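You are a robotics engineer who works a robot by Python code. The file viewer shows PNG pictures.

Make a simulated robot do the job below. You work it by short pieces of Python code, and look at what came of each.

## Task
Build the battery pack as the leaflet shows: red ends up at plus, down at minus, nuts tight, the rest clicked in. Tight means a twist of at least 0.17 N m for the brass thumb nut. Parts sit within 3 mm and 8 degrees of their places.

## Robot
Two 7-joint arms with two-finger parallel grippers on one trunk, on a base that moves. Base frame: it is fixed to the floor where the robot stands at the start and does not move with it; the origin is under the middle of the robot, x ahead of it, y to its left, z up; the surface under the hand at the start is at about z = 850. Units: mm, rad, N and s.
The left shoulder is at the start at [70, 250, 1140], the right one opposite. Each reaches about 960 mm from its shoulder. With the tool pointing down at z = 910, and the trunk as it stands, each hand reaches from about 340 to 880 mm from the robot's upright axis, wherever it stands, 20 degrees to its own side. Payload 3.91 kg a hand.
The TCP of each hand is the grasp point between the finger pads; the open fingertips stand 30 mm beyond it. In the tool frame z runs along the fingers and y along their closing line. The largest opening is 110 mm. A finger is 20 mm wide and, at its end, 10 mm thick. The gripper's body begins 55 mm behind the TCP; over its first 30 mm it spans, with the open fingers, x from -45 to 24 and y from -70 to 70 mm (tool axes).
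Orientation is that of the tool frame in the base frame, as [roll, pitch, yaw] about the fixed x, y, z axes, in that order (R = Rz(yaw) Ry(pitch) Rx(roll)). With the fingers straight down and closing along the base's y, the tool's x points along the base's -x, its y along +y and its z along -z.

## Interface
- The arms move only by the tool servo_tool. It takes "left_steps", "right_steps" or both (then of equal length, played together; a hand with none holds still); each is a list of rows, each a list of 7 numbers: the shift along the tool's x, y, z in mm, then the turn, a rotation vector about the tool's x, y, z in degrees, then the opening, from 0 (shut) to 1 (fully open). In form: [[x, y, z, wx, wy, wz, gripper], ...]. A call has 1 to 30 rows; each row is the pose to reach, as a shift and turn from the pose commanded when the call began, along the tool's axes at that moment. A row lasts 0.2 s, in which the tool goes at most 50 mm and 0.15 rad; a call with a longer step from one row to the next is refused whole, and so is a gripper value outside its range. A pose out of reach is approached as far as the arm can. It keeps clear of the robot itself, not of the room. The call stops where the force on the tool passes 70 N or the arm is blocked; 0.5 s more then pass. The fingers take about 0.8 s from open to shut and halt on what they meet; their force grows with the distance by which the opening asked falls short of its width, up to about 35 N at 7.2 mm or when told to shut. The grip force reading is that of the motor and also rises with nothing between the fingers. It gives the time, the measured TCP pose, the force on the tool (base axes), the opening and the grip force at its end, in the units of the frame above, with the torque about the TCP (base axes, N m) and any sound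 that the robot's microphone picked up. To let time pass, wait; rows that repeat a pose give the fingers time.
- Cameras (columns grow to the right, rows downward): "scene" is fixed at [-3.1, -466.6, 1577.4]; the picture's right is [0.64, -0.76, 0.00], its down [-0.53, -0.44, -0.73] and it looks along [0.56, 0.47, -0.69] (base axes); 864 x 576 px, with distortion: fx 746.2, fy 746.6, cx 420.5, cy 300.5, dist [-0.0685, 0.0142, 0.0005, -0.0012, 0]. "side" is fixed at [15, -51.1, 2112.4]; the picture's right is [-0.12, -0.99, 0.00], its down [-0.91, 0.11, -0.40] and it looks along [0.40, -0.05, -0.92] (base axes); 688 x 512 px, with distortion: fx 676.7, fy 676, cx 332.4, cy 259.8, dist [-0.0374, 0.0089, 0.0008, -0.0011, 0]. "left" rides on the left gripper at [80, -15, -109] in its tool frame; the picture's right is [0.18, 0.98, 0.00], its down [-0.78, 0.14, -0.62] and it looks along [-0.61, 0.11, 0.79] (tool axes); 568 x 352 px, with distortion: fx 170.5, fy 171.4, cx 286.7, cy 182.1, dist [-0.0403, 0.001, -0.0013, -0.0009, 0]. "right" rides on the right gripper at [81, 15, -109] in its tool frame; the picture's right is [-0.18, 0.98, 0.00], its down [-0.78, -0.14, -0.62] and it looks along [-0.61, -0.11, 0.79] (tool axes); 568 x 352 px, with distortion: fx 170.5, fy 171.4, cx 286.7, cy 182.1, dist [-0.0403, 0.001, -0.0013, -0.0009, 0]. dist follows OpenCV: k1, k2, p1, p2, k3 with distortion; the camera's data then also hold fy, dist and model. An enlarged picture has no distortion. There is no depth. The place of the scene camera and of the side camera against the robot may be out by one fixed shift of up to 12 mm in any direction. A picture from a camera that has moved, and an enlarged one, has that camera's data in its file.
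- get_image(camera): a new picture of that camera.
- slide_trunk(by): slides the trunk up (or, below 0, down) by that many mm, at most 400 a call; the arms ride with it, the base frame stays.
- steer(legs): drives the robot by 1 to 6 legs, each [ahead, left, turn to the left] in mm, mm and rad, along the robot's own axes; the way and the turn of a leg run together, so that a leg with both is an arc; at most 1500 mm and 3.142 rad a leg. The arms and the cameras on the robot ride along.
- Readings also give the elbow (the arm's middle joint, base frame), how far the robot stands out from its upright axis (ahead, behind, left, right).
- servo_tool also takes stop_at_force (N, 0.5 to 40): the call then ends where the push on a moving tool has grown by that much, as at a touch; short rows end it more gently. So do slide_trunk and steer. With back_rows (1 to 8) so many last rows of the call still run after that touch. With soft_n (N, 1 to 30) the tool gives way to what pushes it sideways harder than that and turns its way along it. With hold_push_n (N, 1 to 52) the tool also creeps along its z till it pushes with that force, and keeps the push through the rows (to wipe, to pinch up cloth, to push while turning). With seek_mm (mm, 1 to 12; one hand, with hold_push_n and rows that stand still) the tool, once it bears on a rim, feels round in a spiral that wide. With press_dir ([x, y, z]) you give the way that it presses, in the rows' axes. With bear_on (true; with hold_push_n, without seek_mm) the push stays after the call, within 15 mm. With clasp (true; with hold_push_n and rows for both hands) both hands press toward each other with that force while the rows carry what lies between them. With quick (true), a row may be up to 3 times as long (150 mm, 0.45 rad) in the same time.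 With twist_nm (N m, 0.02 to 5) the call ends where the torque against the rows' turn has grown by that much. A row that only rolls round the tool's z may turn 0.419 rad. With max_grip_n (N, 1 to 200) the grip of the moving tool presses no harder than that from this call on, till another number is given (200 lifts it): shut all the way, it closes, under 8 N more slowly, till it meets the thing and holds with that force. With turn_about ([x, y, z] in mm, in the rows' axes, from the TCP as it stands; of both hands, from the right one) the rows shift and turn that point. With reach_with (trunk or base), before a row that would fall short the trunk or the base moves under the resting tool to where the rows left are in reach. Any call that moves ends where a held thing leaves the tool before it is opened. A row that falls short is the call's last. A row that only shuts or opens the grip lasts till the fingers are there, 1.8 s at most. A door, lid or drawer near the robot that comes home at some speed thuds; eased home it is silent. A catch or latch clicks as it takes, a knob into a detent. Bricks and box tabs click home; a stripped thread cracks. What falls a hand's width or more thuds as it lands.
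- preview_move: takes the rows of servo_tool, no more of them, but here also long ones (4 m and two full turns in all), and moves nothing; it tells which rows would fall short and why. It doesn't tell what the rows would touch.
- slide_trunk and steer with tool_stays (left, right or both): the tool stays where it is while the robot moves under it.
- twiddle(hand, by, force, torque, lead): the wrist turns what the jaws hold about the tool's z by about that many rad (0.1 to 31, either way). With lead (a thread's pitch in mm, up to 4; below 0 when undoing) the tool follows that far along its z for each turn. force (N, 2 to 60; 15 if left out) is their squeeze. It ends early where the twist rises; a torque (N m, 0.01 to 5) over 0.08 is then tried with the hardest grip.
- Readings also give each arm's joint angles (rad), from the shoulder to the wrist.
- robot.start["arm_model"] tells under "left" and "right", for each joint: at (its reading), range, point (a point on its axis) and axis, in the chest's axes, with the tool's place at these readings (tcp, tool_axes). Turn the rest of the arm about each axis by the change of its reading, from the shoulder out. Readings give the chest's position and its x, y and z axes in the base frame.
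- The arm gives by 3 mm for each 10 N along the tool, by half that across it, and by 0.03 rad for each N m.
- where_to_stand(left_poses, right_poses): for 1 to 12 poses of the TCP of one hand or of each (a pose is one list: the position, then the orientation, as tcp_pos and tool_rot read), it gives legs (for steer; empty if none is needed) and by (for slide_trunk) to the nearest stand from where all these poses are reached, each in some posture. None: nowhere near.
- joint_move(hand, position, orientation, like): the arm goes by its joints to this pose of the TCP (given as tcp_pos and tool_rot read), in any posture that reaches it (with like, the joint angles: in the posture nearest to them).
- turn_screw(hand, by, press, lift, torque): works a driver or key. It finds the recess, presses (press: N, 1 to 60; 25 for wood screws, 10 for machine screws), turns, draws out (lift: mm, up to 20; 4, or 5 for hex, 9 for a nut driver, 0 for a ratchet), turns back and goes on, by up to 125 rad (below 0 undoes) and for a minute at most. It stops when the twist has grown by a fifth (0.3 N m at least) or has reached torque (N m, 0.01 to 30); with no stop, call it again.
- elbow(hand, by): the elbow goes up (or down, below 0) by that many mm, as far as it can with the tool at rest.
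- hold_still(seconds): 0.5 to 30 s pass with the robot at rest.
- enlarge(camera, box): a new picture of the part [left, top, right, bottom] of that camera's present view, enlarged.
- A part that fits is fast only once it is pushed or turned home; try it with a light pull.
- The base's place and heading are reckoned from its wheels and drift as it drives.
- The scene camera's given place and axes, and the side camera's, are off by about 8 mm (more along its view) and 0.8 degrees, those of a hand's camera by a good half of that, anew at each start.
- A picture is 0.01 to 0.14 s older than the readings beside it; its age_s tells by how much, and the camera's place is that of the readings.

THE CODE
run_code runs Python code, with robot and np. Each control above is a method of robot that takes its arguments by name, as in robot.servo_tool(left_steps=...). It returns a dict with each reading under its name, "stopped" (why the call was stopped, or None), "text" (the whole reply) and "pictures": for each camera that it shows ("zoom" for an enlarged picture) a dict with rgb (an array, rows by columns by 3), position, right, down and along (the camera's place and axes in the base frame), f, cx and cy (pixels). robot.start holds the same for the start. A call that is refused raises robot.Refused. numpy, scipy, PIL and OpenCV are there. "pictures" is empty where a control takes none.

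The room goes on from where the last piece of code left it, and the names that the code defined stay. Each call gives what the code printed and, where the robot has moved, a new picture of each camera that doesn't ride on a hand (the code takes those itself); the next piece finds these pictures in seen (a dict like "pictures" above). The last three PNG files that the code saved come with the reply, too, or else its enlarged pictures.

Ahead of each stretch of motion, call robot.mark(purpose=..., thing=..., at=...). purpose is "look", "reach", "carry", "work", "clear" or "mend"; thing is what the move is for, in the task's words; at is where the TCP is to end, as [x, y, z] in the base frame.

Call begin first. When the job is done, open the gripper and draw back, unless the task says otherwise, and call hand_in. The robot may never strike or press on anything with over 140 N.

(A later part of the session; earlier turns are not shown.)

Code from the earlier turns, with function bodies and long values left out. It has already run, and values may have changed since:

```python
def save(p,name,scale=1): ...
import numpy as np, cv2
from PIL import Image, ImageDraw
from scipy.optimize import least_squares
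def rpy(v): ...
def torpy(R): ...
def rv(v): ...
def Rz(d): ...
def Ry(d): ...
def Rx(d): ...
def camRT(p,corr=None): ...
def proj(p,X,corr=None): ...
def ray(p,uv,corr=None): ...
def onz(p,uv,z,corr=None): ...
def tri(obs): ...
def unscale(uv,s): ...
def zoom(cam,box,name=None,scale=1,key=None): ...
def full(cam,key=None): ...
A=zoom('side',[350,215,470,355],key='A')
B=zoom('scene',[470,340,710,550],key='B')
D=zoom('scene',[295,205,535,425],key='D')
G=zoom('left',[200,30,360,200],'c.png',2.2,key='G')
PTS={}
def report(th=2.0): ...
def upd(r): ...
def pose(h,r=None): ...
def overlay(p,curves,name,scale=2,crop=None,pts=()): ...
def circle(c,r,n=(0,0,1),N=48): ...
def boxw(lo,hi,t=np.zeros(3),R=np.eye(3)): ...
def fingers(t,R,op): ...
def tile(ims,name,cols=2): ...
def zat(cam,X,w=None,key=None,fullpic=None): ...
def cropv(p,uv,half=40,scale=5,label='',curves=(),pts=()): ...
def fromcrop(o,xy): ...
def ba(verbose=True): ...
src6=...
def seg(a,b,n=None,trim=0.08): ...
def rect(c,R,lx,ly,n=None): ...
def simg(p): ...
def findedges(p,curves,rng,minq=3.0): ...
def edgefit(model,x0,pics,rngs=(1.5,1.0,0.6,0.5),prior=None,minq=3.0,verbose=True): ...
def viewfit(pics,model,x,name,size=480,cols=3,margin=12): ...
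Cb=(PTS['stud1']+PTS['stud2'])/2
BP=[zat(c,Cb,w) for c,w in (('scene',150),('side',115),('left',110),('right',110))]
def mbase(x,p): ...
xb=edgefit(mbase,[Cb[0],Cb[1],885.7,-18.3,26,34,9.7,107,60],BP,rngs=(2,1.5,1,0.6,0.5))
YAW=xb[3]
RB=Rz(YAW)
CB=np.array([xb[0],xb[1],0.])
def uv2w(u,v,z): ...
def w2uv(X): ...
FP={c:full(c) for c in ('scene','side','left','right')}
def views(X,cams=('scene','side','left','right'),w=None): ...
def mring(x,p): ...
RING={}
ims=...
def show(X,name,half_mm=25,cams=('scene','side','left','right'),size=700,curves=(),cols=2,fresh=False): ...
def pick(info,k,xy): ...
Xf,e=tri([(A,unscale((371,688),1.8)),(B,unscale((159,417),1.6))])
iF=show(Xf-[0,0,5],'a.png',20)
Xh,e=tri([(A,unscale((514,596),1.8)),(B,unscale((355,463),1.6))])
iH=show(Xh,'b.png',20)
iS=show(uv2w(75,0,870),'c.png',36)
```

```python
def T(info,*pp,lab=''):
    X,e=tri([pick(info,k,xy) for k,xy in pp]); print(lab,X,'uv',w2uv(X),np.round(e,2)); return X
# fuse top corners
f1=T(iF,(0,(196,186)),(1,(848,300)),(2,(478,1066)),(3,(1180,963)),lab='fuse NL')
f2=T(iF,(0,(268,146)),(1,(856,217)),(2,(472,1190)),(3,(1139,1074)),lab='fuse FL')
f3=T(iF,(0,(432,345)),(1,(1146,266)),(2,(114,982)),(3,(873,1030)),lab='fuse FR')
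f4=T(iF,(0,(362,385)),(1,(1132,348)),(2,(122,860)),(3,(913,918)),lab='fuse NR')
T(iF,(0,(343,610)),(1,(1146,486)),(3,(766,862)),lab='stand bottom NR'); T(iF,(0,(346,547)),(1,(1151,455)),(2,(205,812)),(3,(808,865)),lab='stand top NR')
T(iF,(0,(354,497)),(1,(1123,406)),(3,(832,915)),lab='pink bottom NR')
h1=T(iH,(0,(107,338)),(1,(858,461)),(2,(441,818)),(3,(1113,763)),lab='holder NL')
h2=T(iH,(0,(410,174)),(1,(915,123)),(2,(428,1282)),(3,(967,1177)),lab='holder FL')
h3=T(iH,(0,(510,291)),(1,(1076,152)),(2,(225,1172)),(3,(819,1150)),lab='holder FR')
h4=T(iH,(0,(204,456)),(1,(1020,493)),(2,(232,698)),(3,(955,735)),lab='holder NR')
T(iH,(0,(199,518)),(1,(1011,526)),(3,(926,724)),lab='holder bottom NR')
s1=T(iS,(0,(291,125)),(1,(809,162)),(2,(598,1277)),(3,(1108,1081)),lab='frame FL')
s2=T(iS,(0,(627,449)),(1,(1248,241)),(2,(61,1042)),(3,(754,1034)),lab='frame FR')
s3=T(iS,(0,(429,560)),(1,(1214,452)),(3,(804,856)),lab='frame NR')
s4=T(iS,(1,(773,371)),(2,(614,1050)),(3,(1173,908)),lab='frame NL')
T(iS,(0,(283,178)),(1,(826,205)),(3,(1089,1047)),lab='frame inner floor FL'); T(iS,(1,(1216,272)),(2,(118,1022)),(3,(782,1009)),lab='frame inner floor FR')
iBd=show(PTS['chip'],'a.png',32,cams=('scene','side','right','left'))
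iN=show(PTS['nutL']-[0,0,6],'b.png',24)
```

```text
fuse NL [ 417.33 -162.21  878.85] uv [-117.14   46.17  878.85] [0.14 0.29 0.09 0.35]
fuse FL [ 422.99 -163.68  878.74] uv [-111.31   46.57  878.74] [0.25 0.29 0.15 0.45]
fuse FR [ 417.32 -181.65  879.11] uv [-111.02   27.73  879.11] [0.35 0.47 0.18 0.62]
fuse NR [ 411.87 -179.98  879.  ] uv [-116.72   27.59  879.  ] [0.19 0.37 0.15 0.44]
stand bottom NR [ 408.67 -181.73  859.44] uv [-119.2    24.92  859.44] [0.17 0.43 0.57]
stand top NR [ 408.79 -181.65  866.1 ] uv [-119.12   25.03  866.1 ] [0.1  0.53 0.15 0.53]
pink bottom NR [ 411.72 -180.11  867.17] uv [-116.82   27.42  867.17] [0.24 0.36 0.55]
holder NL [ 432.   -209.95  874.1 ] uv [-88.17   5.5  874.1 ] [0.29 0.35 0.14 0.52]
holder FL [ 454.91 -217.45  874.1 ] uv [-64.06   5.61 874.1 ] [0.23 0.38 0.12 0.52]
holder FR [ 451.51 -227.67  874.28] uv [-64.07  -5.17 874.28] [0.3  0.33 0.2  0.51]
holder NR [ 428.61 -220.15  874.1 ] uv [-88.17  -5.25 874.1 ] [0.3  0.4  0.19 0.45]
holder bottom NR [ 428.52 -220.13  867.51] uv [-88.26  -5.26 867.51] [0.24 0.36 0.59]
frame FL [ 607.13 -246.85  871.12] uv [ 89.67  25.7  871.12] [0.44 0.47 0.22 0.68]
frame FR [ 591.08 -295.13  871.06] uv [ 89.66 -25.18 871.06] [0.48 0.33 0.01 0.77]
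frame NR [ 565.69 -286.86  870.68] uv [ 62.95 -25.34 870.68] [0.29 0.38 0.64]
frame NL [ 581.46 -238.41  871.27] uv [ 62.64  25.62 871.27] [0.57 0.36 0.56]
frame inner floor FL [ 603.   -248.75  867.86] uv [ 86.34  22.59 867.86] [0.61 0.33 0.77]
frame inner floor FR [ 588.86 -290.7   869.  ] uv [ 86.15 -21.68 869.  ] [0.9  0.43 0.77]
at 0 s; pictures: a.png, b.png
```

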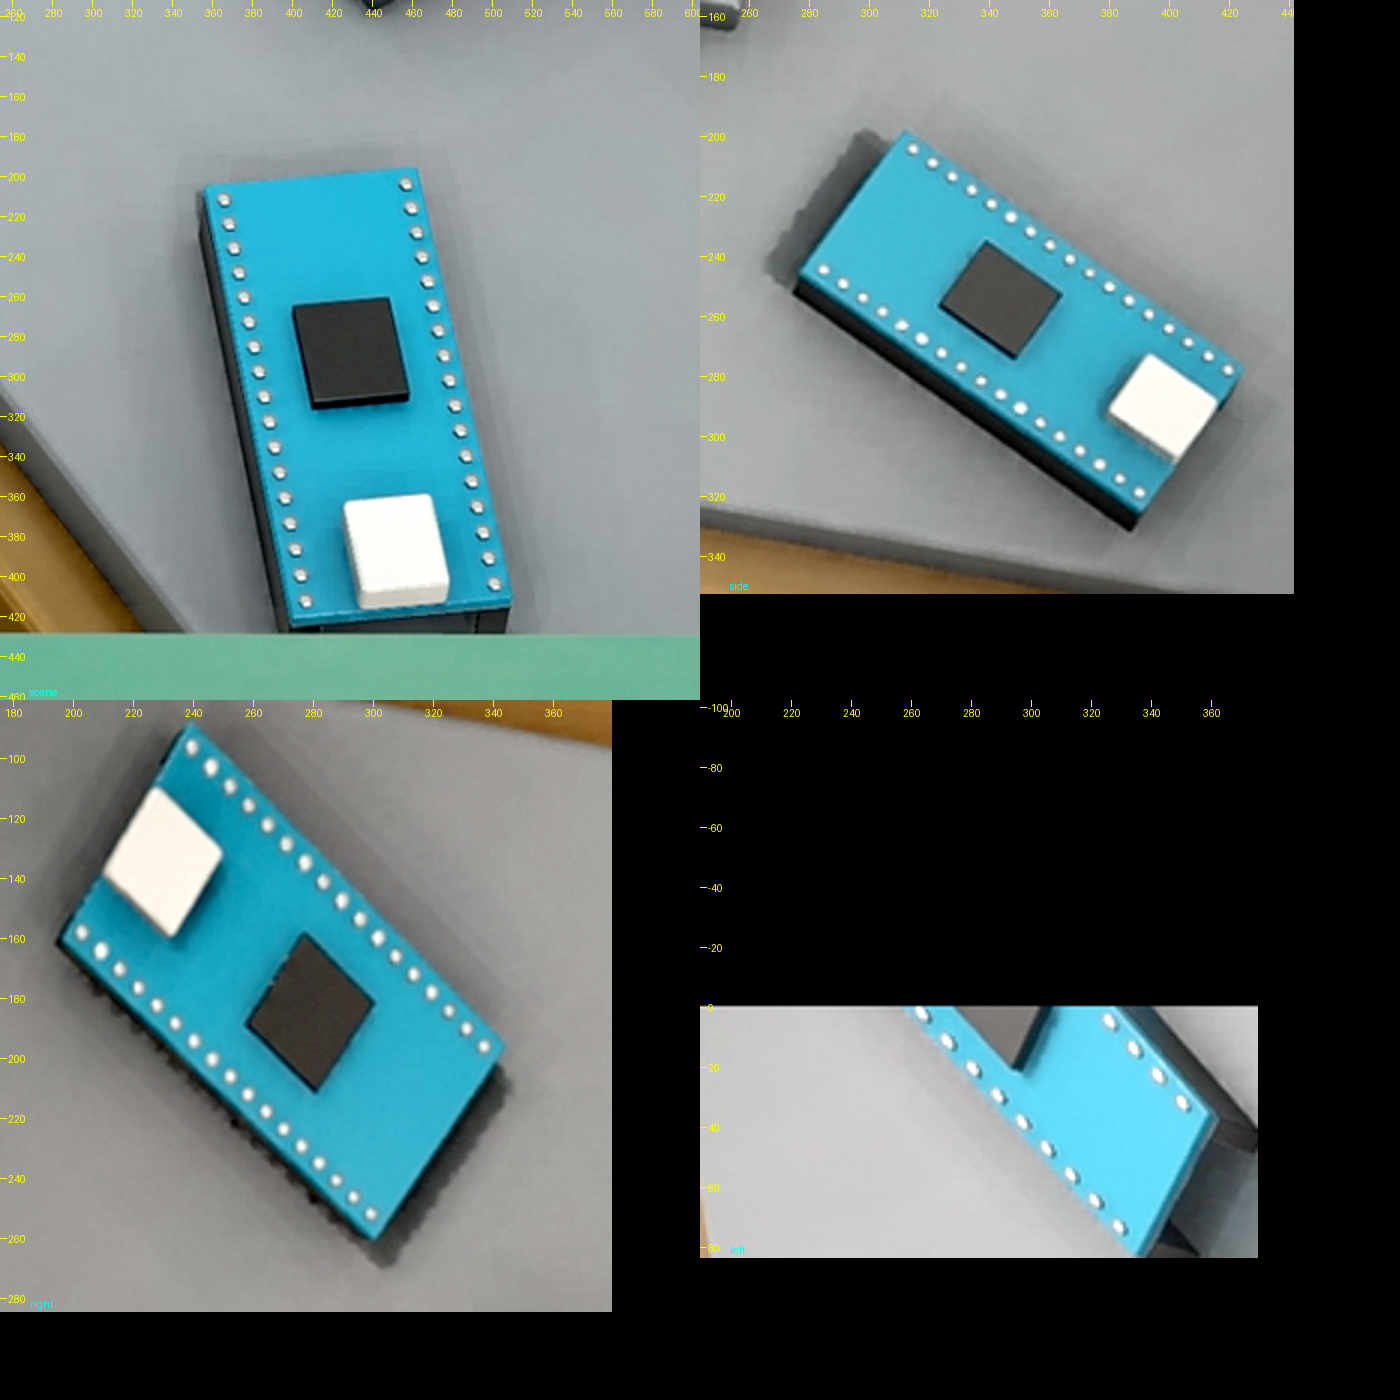

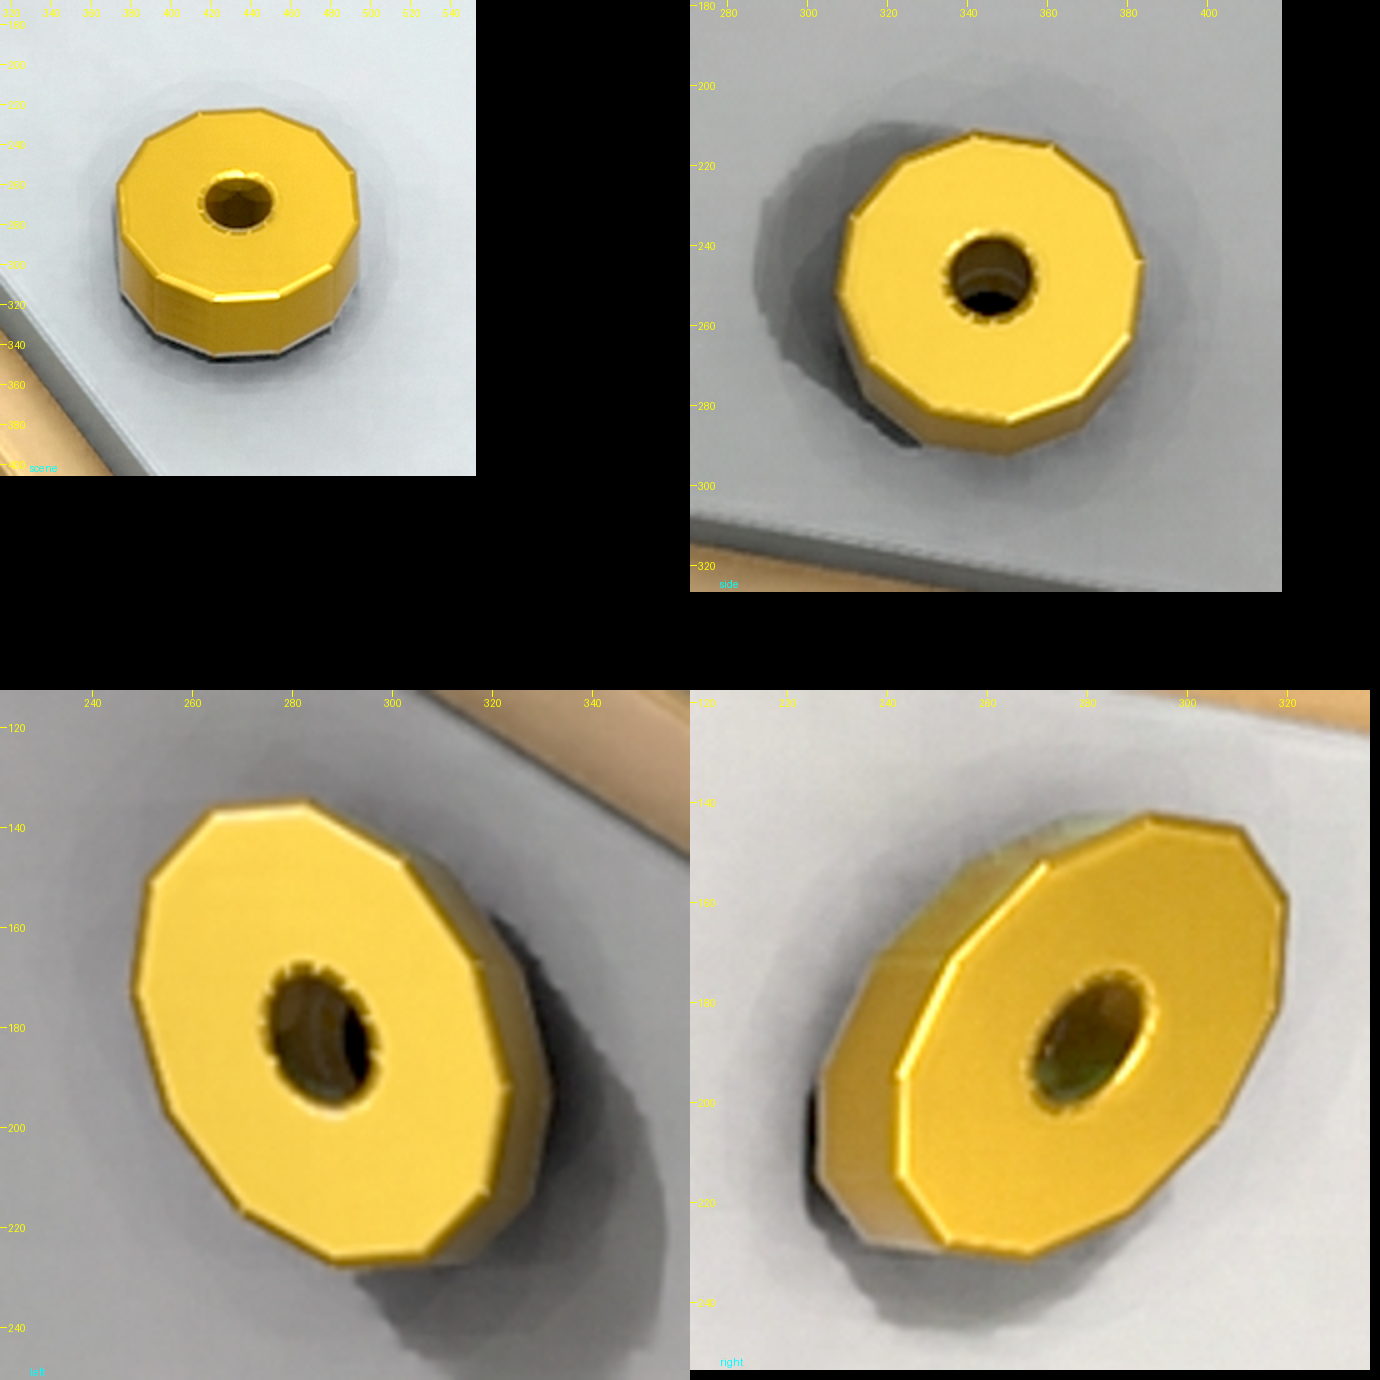

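```python
b1=T(iBd,(0,(224,200)),(1,(824,269)),(2,(485,1046)),(3,(1183,1102)),lab='pin a'); b2=T(iBd,(0,(406,184)),(1,(913,149)),(2,(371,1214)),lab='pin b')
b3=T(iBd,(0,(495,584)),(1,(1228,370)),(2,(82,932)),lab='pin c'); b4=T(iBd,(0,(306,601)),(1,(1139,492)),(2,(192,747)),lab='pin d')
bc=(b1+b2+b3+b4)/4; bd=(b3+b4-b1-b2)/2; byaw=np.degrees(np.arctan2(bd[1],bd[0])); print(bc,byaw,np.linalg.norm(bd))
def mrect(x,p): return rect(x[:3],Rz(x[3]),x[4],x[5],20)
xBd=edgefit(mrect,list(bc)+[byaw,43,18],[i[0] for i in iBd[:3]],rngs=(0.8,0.5,0.4))
# yellow plate
Xp,e=tri([(D,unscale((898,160),1.6)),(G,unscale((611,660),2.2))]); print(Xp,e)
VP=views(Xp,('scene','left','right'),w={'scene':150,'left':95,'right':95})
def mplate(x,p):
    c=x[:3]; R=Rz(x[3])
    return [circle(c+R@[(i-1.5)*26,j*17,0],x[4],N=32) for i in range(4) for j in (-1,1)]+[circle(c+R@[j*26,0,0],x[5],N=20) for j in (-1,1)]+rect(c,R,x[6],x[7],30)
pa=tri([(D,unscale((851,124),1.6)),(G,unscale((648,672),2.2))])[0]; pb=tri([(D,unscale((945,195),1.6)),(G,unscale((573,648),2.2))])[0]; print(pa,pb)
xP=edgefit(mplate,list((pa+pb)/2)+[np.degrees(np.arctan2(*(pa-pb)[1::-1])),9.9,3.5,108,60],VP,rngs=(2,1.5,1,0.6,0.5))
viewfit(VP,mplate,xP,'a.png',700,2)
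# leaflet corners
S0=dict(robot.start['pictures']['scene'],cam='scene'); S1=dict(robot.start['pictures']['side'],cam='side')
Z1=zoom('side',[215,40,450,220]); Z2=zoom('scene',[470,40,730,300])
lTL,e=tri([(Z1,(30,18)),(Z2,(338,9))]); print('leaflet TL',lTL,w2uv(lTL),e)
lBR,e=tri([(Z1,(581,497)),(B,unscale((981,219),1.6))]); print('leaflet BR',lBR,w2uv(lBR),e)
lBL,e=tri([(Z2,(137,398)),(G,unscale((657,728),2.2))]); print('leaflet BL',lBL,w2uv(lBL),e)
lTR=onz(Z1,(657,111),lTL[2]); print('TR',lTR,w2uv(lTR))
Xc,e=tri([(D,unscale((1265,470),1.6)),(G,unscale((230,505),2.2))]); print(Xc,e)
iC=show(Xc-[0,0,20],'b.png',80)
```

```text
pin a [ 385.16 -251.55  867.9 ] uv [-119.51  -48.75  867.9 ] [0.2  0.4  0.52 0.1 ]
pin b [ 397.39 -263.43  867.66] uv [-104.15  -56.17  867.66] [0.08 0.44 0.49]
pin c [ 368.94 -292.62  867.52] uv [-121.95  -92.84  867.52] [0.02 0.45 0.44]
pin d [ 356.75 -280.69  867.52] uv [-137.28  -85.36  867.52] [0.05 0.42 0.42]
[ 377.06 -272.07  867.65] -134.27384017951255 40.72961270042937
fit [ 377.04 -272.04  867.67 -134.29   43.94   17.93] n 186 med px 0.26 inl 0.95
[703.17  56.91 867.31] [0.04170626778855888, 0.041706267788625406]
[708.06  82.59 867.85] [697.4   31.16 868.29]
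fit [703.25  57.33 868.19  78.44  10.07   3.68 108.43  60.24] n 995 med px 0.21 inl 0.96
leaflet TL [ 909.53   54.6  1116.21] [ 281.59  407.12 1116.21] [0.1371633448294602, 0.13716334482927459]
leaflet BR [ 641.3  -301.68  854.54] [139.38 -15.57 854.54] [0.07719994472703189, 0.07719994472693731]
leaflet BL [765.08  99.18 857.42] [130.45 403.87 857.42] [0.6423891436006453, 0.6423891436005907]
TR [ 783.95 -345.33 1116.21] [ 288.51  -12.02 1116.21]
[ 613.45 -151.95  909.12] [1.2070013490104892, 1.207001349010414]
at 0 s; pictures: a.png, b.png
```

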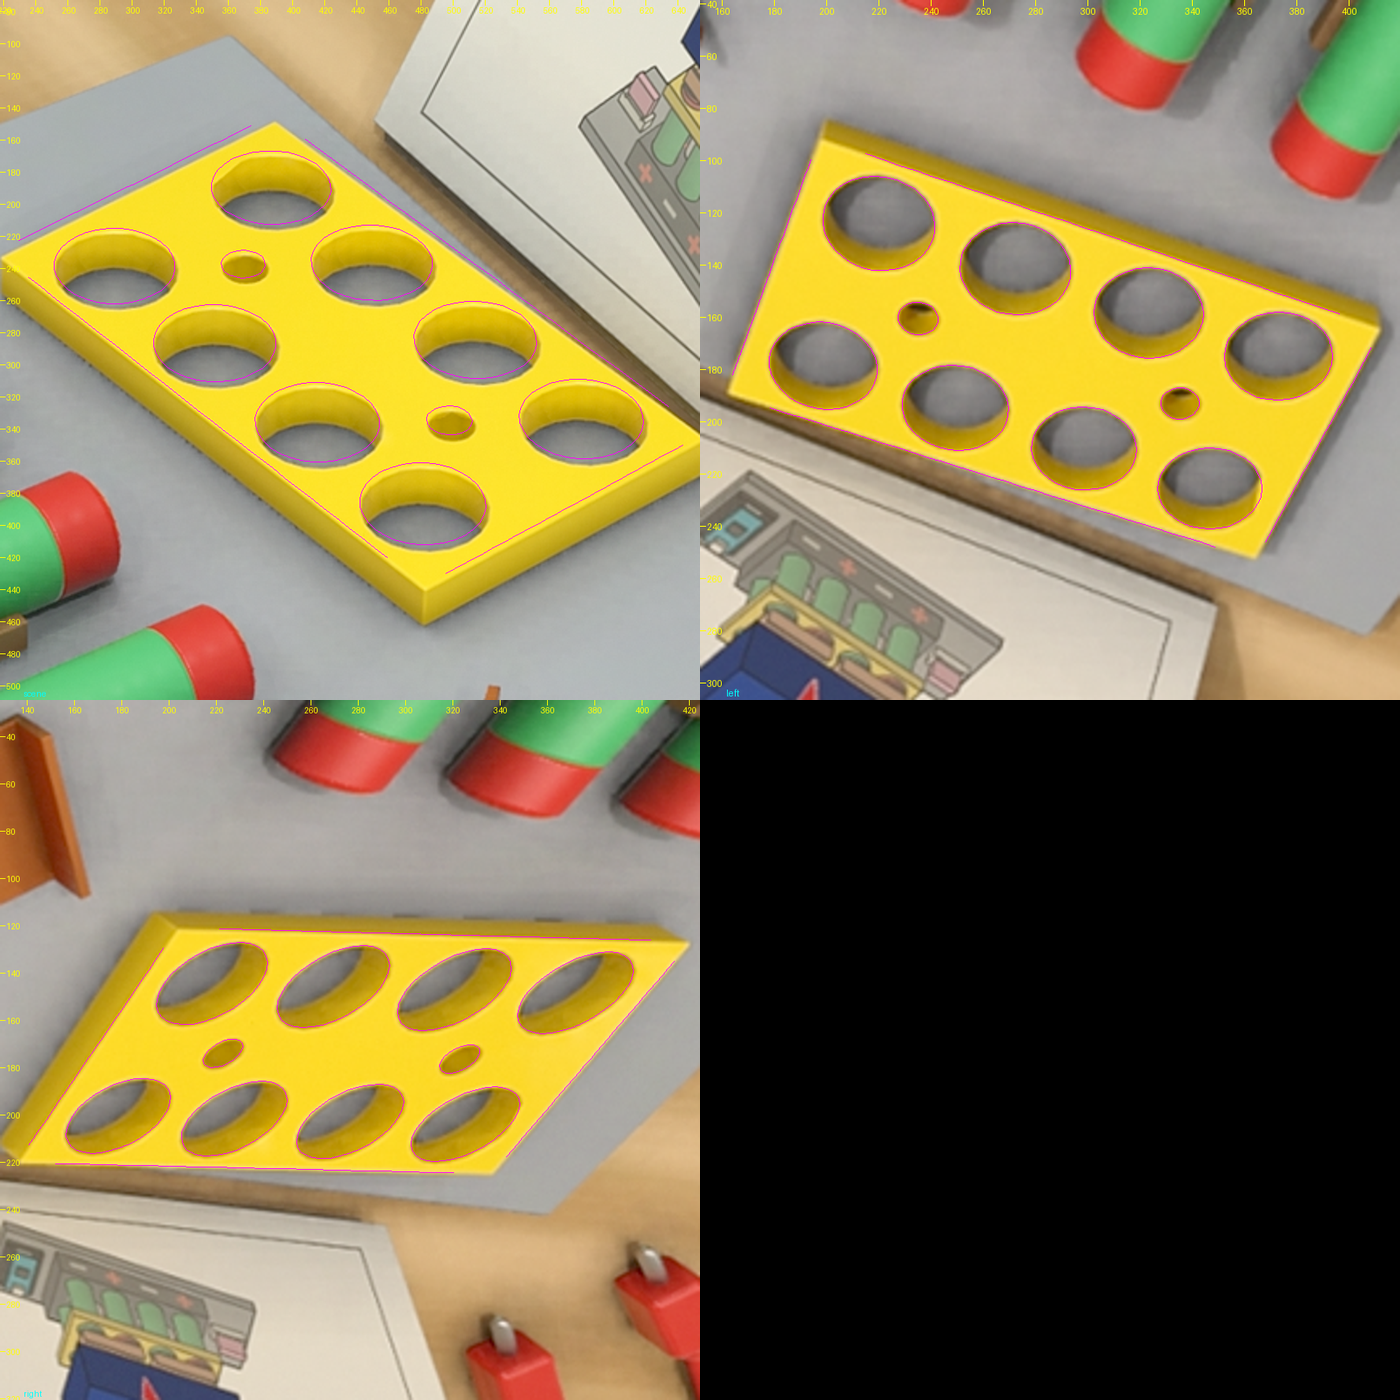

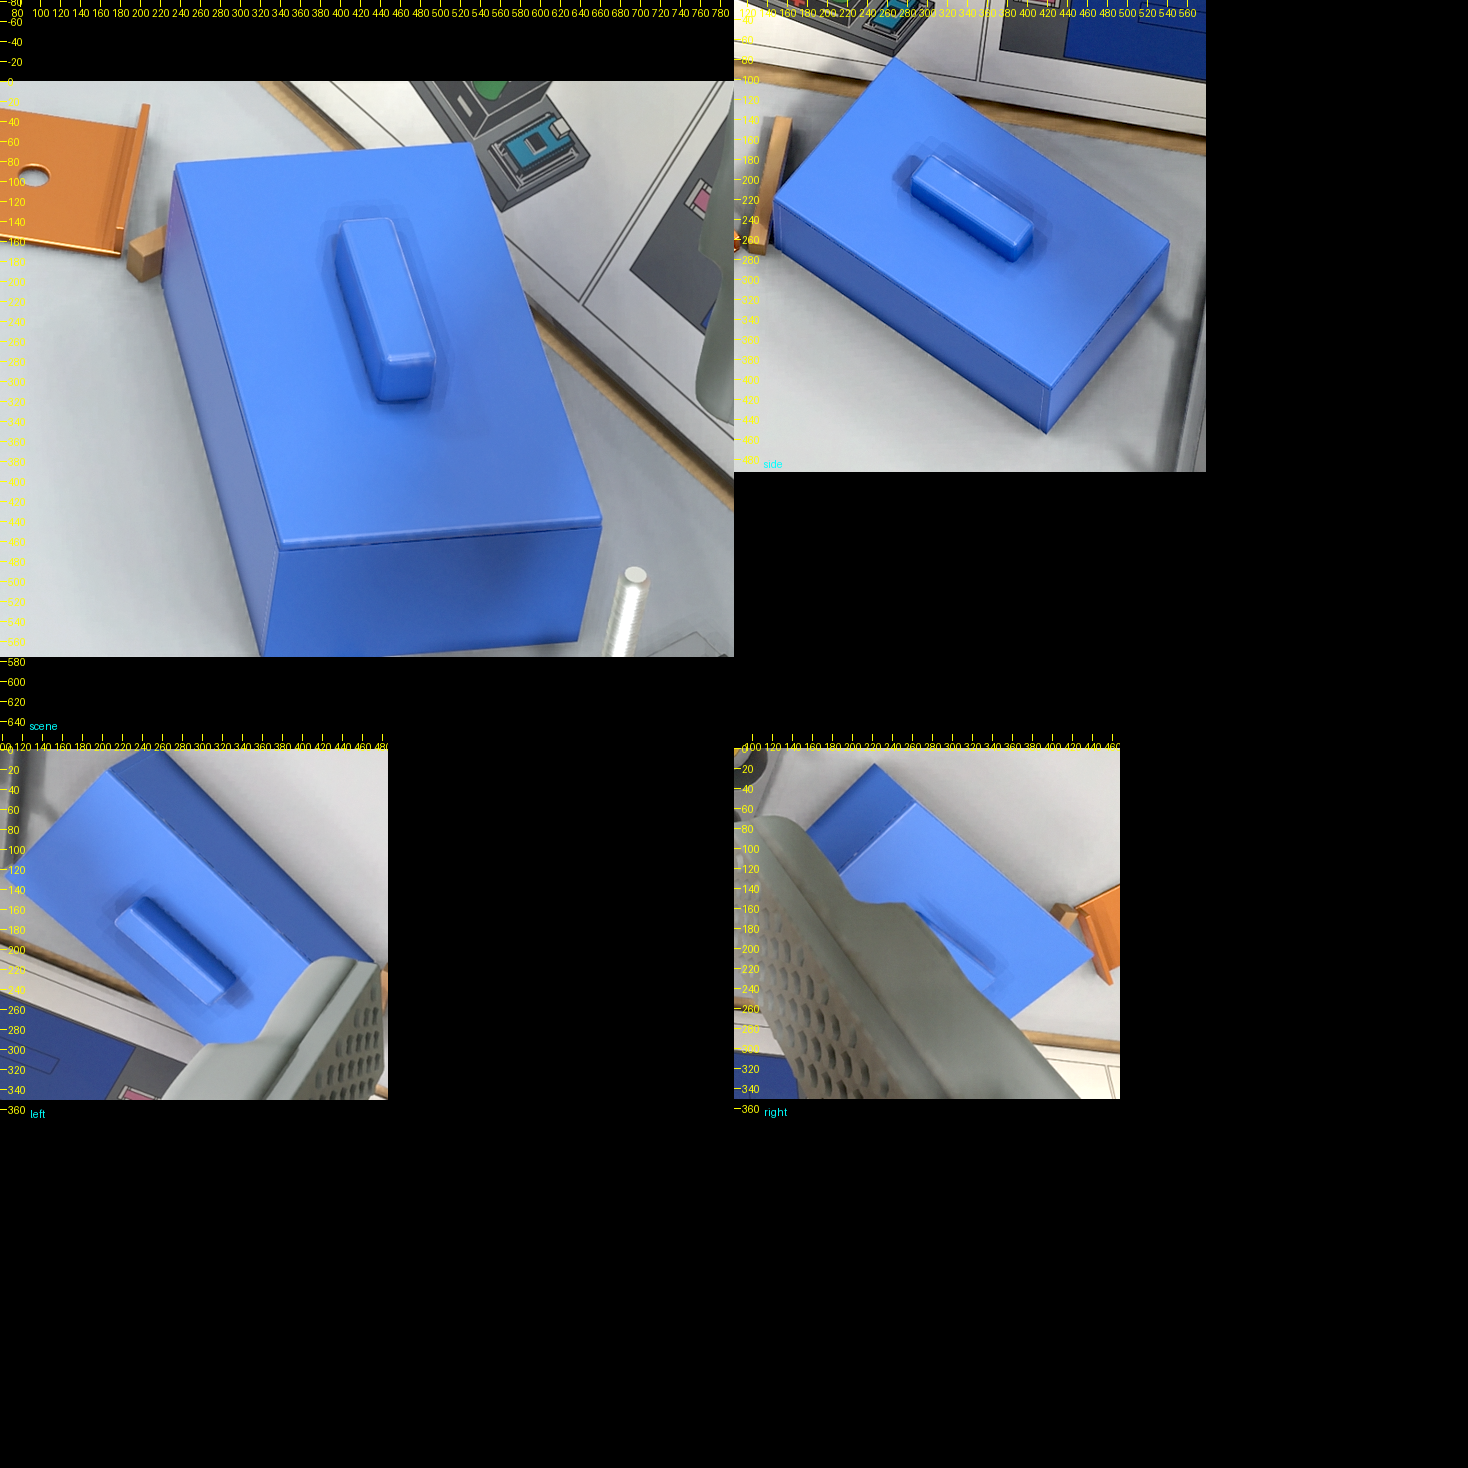

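```python
src7=r'''
def silh(p,a,b,r,n=20,trim=0.05):
    R,t=camRT(p); a=np.asarray(a,float); b=np.asarray(b,float); d=(b-a)/np.linalg.norm(b-a)
    w=t-a; w=w-d*(w@d); D_=np.linalg.norm(w); e1=w/D_; e2=np.cross(d,e1); c=r/D_; s=np.sqrt(max(1-c*c,0))
    return [seg(a+r*(c*e1+k*s*e2),b+r*(c*e1+k*s*e2),n,trim) for k in (-1,1)]
def arcv(p,c,d,r,near=True,n=16,span=70):
    """arc of the circle round axis d at c, on the side facing (or away from) the camera"""
    R,t=camRT(p); c=np.asarray(c,float); d=np.asarray(d,float); d=d/np.linalg.norm(d); w=t-c; w=w-d*(w@d); e1=w/np.linalg.norm(w)*(1 if near else -1); e2=np.cross(d,e1)
    a=np.radians(np.linspace(-span,span,n)); return c+r*(np.outer(np.cos(a),e1)+np.outer(np.sin(a),e2))
'''
open('geo.py','a').write(src7); exec(src7)
# rough places from picture D (flat end centres) and G
flat={'n4':(279,281),'n3':(329,343),'n2':(381,409),'n1':(436,476),'f4':(517,186),'f3':(571,244),'f2':(626,305),'f1':(685,370)}
CELL={}; ims=[]
def mcell(x,p):
    c=x[:3]; d=Rz(x[3])@[1,0,0]; r=x[4]; L=x[5]; a=c; b=c+d*L
    cv=silh(p,a+d*2,a+d*17,r,10)+silh(p,a+d*47,b-d*2,r,10)+[arcv(p,c+d*x[6],d,r),arcv(p,b,d,r-0.3,span=60)]
    R,t=camRT(p)
    if (t-a)@d<-150: cv.append(circle(a,x[7],d,24))
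    return cv
for k,uv in flat.items():
    X=onz(D,unscale(uv,1.6),869.5); V=views(X+RB@[32,0,0],('scene','left','right')+(('side',) if k in('n1','n2','n3','n4','f1') else ()))
    print(k,end=' '); x=edgefit(mcell,list(X)+[YAW,9.2,65,54,7],V,rngs=(2,1.5,1,0.6,0.5),prior=[50,50,50,50,1,3,3,1]); CELL[k]=x; print('    uv',w2uv(x[:3]))
    if k in('n1','f3'): ims+=viewfit(V,mcell,x,None,460)
tile(ims,'a.png',3)
c1=T(iC,(0,(176,163)),(1,(775,199)),(3,(1094,955)),lab='cover a'); c2=T(iC,(0,(472,142)),(1,(894,56)),lab='cover b'); c3=T(iC,(0,(601,515)),(1,(1169,241)),(2,(4,877)),lab='cover c'); c4=T(iC,(0,(280,543)),(1,(1050,387)),(2,(108,770)),(3,(915,803)),lab='cover d')
T(iC,(1,(1046,434)),(3,(874,763)),lab='cover d bottom'); T(iC,(0,(578,641)),(1,(1163,290)),lab='cover c bottom')
T(iC,(0,(433,353)),(1,(1033,226)),(2,(115,921)),lab='handle c'); T(iC,(0,(392,218)),(1,(933,153)),(2,(207,1004)),lab='handle b'); T(iC,(0,(386,358)),(1,(1016,246)),(2,(132,903)),lab='handle d')
print(np.linalg.norm(c1-c2),np.linalg.norm(c2-c3))
iBL=show(PTS['busL'],'b.png',38); iBR=show(PTS['busR'],'c.png',38)
```

```text
n4 fit [512.04 180.3  868.56 -17.43   9.22  63.6   52.53   6.95] n 294 med px 0.37 inl 0.98
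    uv [-135.26  401.07  868.56]
n3 fit [500.7  143.97 868.48 -17.42   9.26  63.54  52.47   6.89] n 290 med px 0.39 inl 0.91
    uv [-134.56  363.02  868.48]
n2 fit [489.42 107.96 868.18 -17.49   9.2   63.53  52.49   6.88] n 317 med px 0.4 inl 0.95
    uv [-133.91  325.3   868.18]
n1 fit [477.96  71.72 868.12 -17.55   9.2   63.59  52.58   6.94] n 324 med px 0.45 inl 0.9
    uv [-133.36  287.29  868.12]
f4 fit [604.08 152.71 867.38 -17.6    9.17  63.48  52.58   7.03] n 218 med px 0.21 inl 0.95
    uv [-39.21 403.92 867.38]
f3 fit [592.3  116.13 867.57 -17.58   9.16  63.48  52.56   7.01] n 220 med px 0.16 inl 0.98
    uv [-38.86 365.49 867.57]
f2 fit [580.72  79.66 867.73 -17.6    9.17  63.48  52.59   7.03] n 222 med px 0.19 inl 0.98
    uv [-38.34 327.22 867.73]
f1 fit [568.72  42.84 868.28 -17.5    9.19  63.42  52.53   6.98] n 320 med px 0.35 inl 0.9
    uv [-38.13 288.5  868.28]
cover a [630.84 -88.   899.55] uv [ 62.08 183.92 899.55] [0.33 0.75 0.89]
cover b [ 680.6  -134.62  897.81] uv [123.99 155.37 897.81] [0.28 0.28]
cover c [ 599.92 -216.94  898.18] uv [ 73.39  51.8  898.18] [0.22 0.8  0.6 ]
cover d [ 551.92 -169.86  897.32] uv [ 12.99  81.35 897.32] [0.24 0.69 0.14 0.83]
cover d bottom [ 550.78 -170.23  860.58] uv [ 12.03  80.64 860.58] [0.55 0.55]
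cover c bottom [ 599.35 -217.96  859.78] uv [ 73.17  50.66 859.78] [0.3 0.3]
handle c [ 604.15 -170.81  912.11] uv [ 62.86  96.92 912.11] [0.77 0.77 0.5 ]
handle b [ 634.96 -141.29  911.33] uv [ 82.79 134.64 911.33] [0.26 0.49 0.36]
handle d [ 596.92 -163.91  911.44] uv [ 53.82 101.19 911.44] [0.94 0.69 1.28]
68.20344229827263 115.26646968249034
at 0 s; pictures: a.png, b.png, c.png
```

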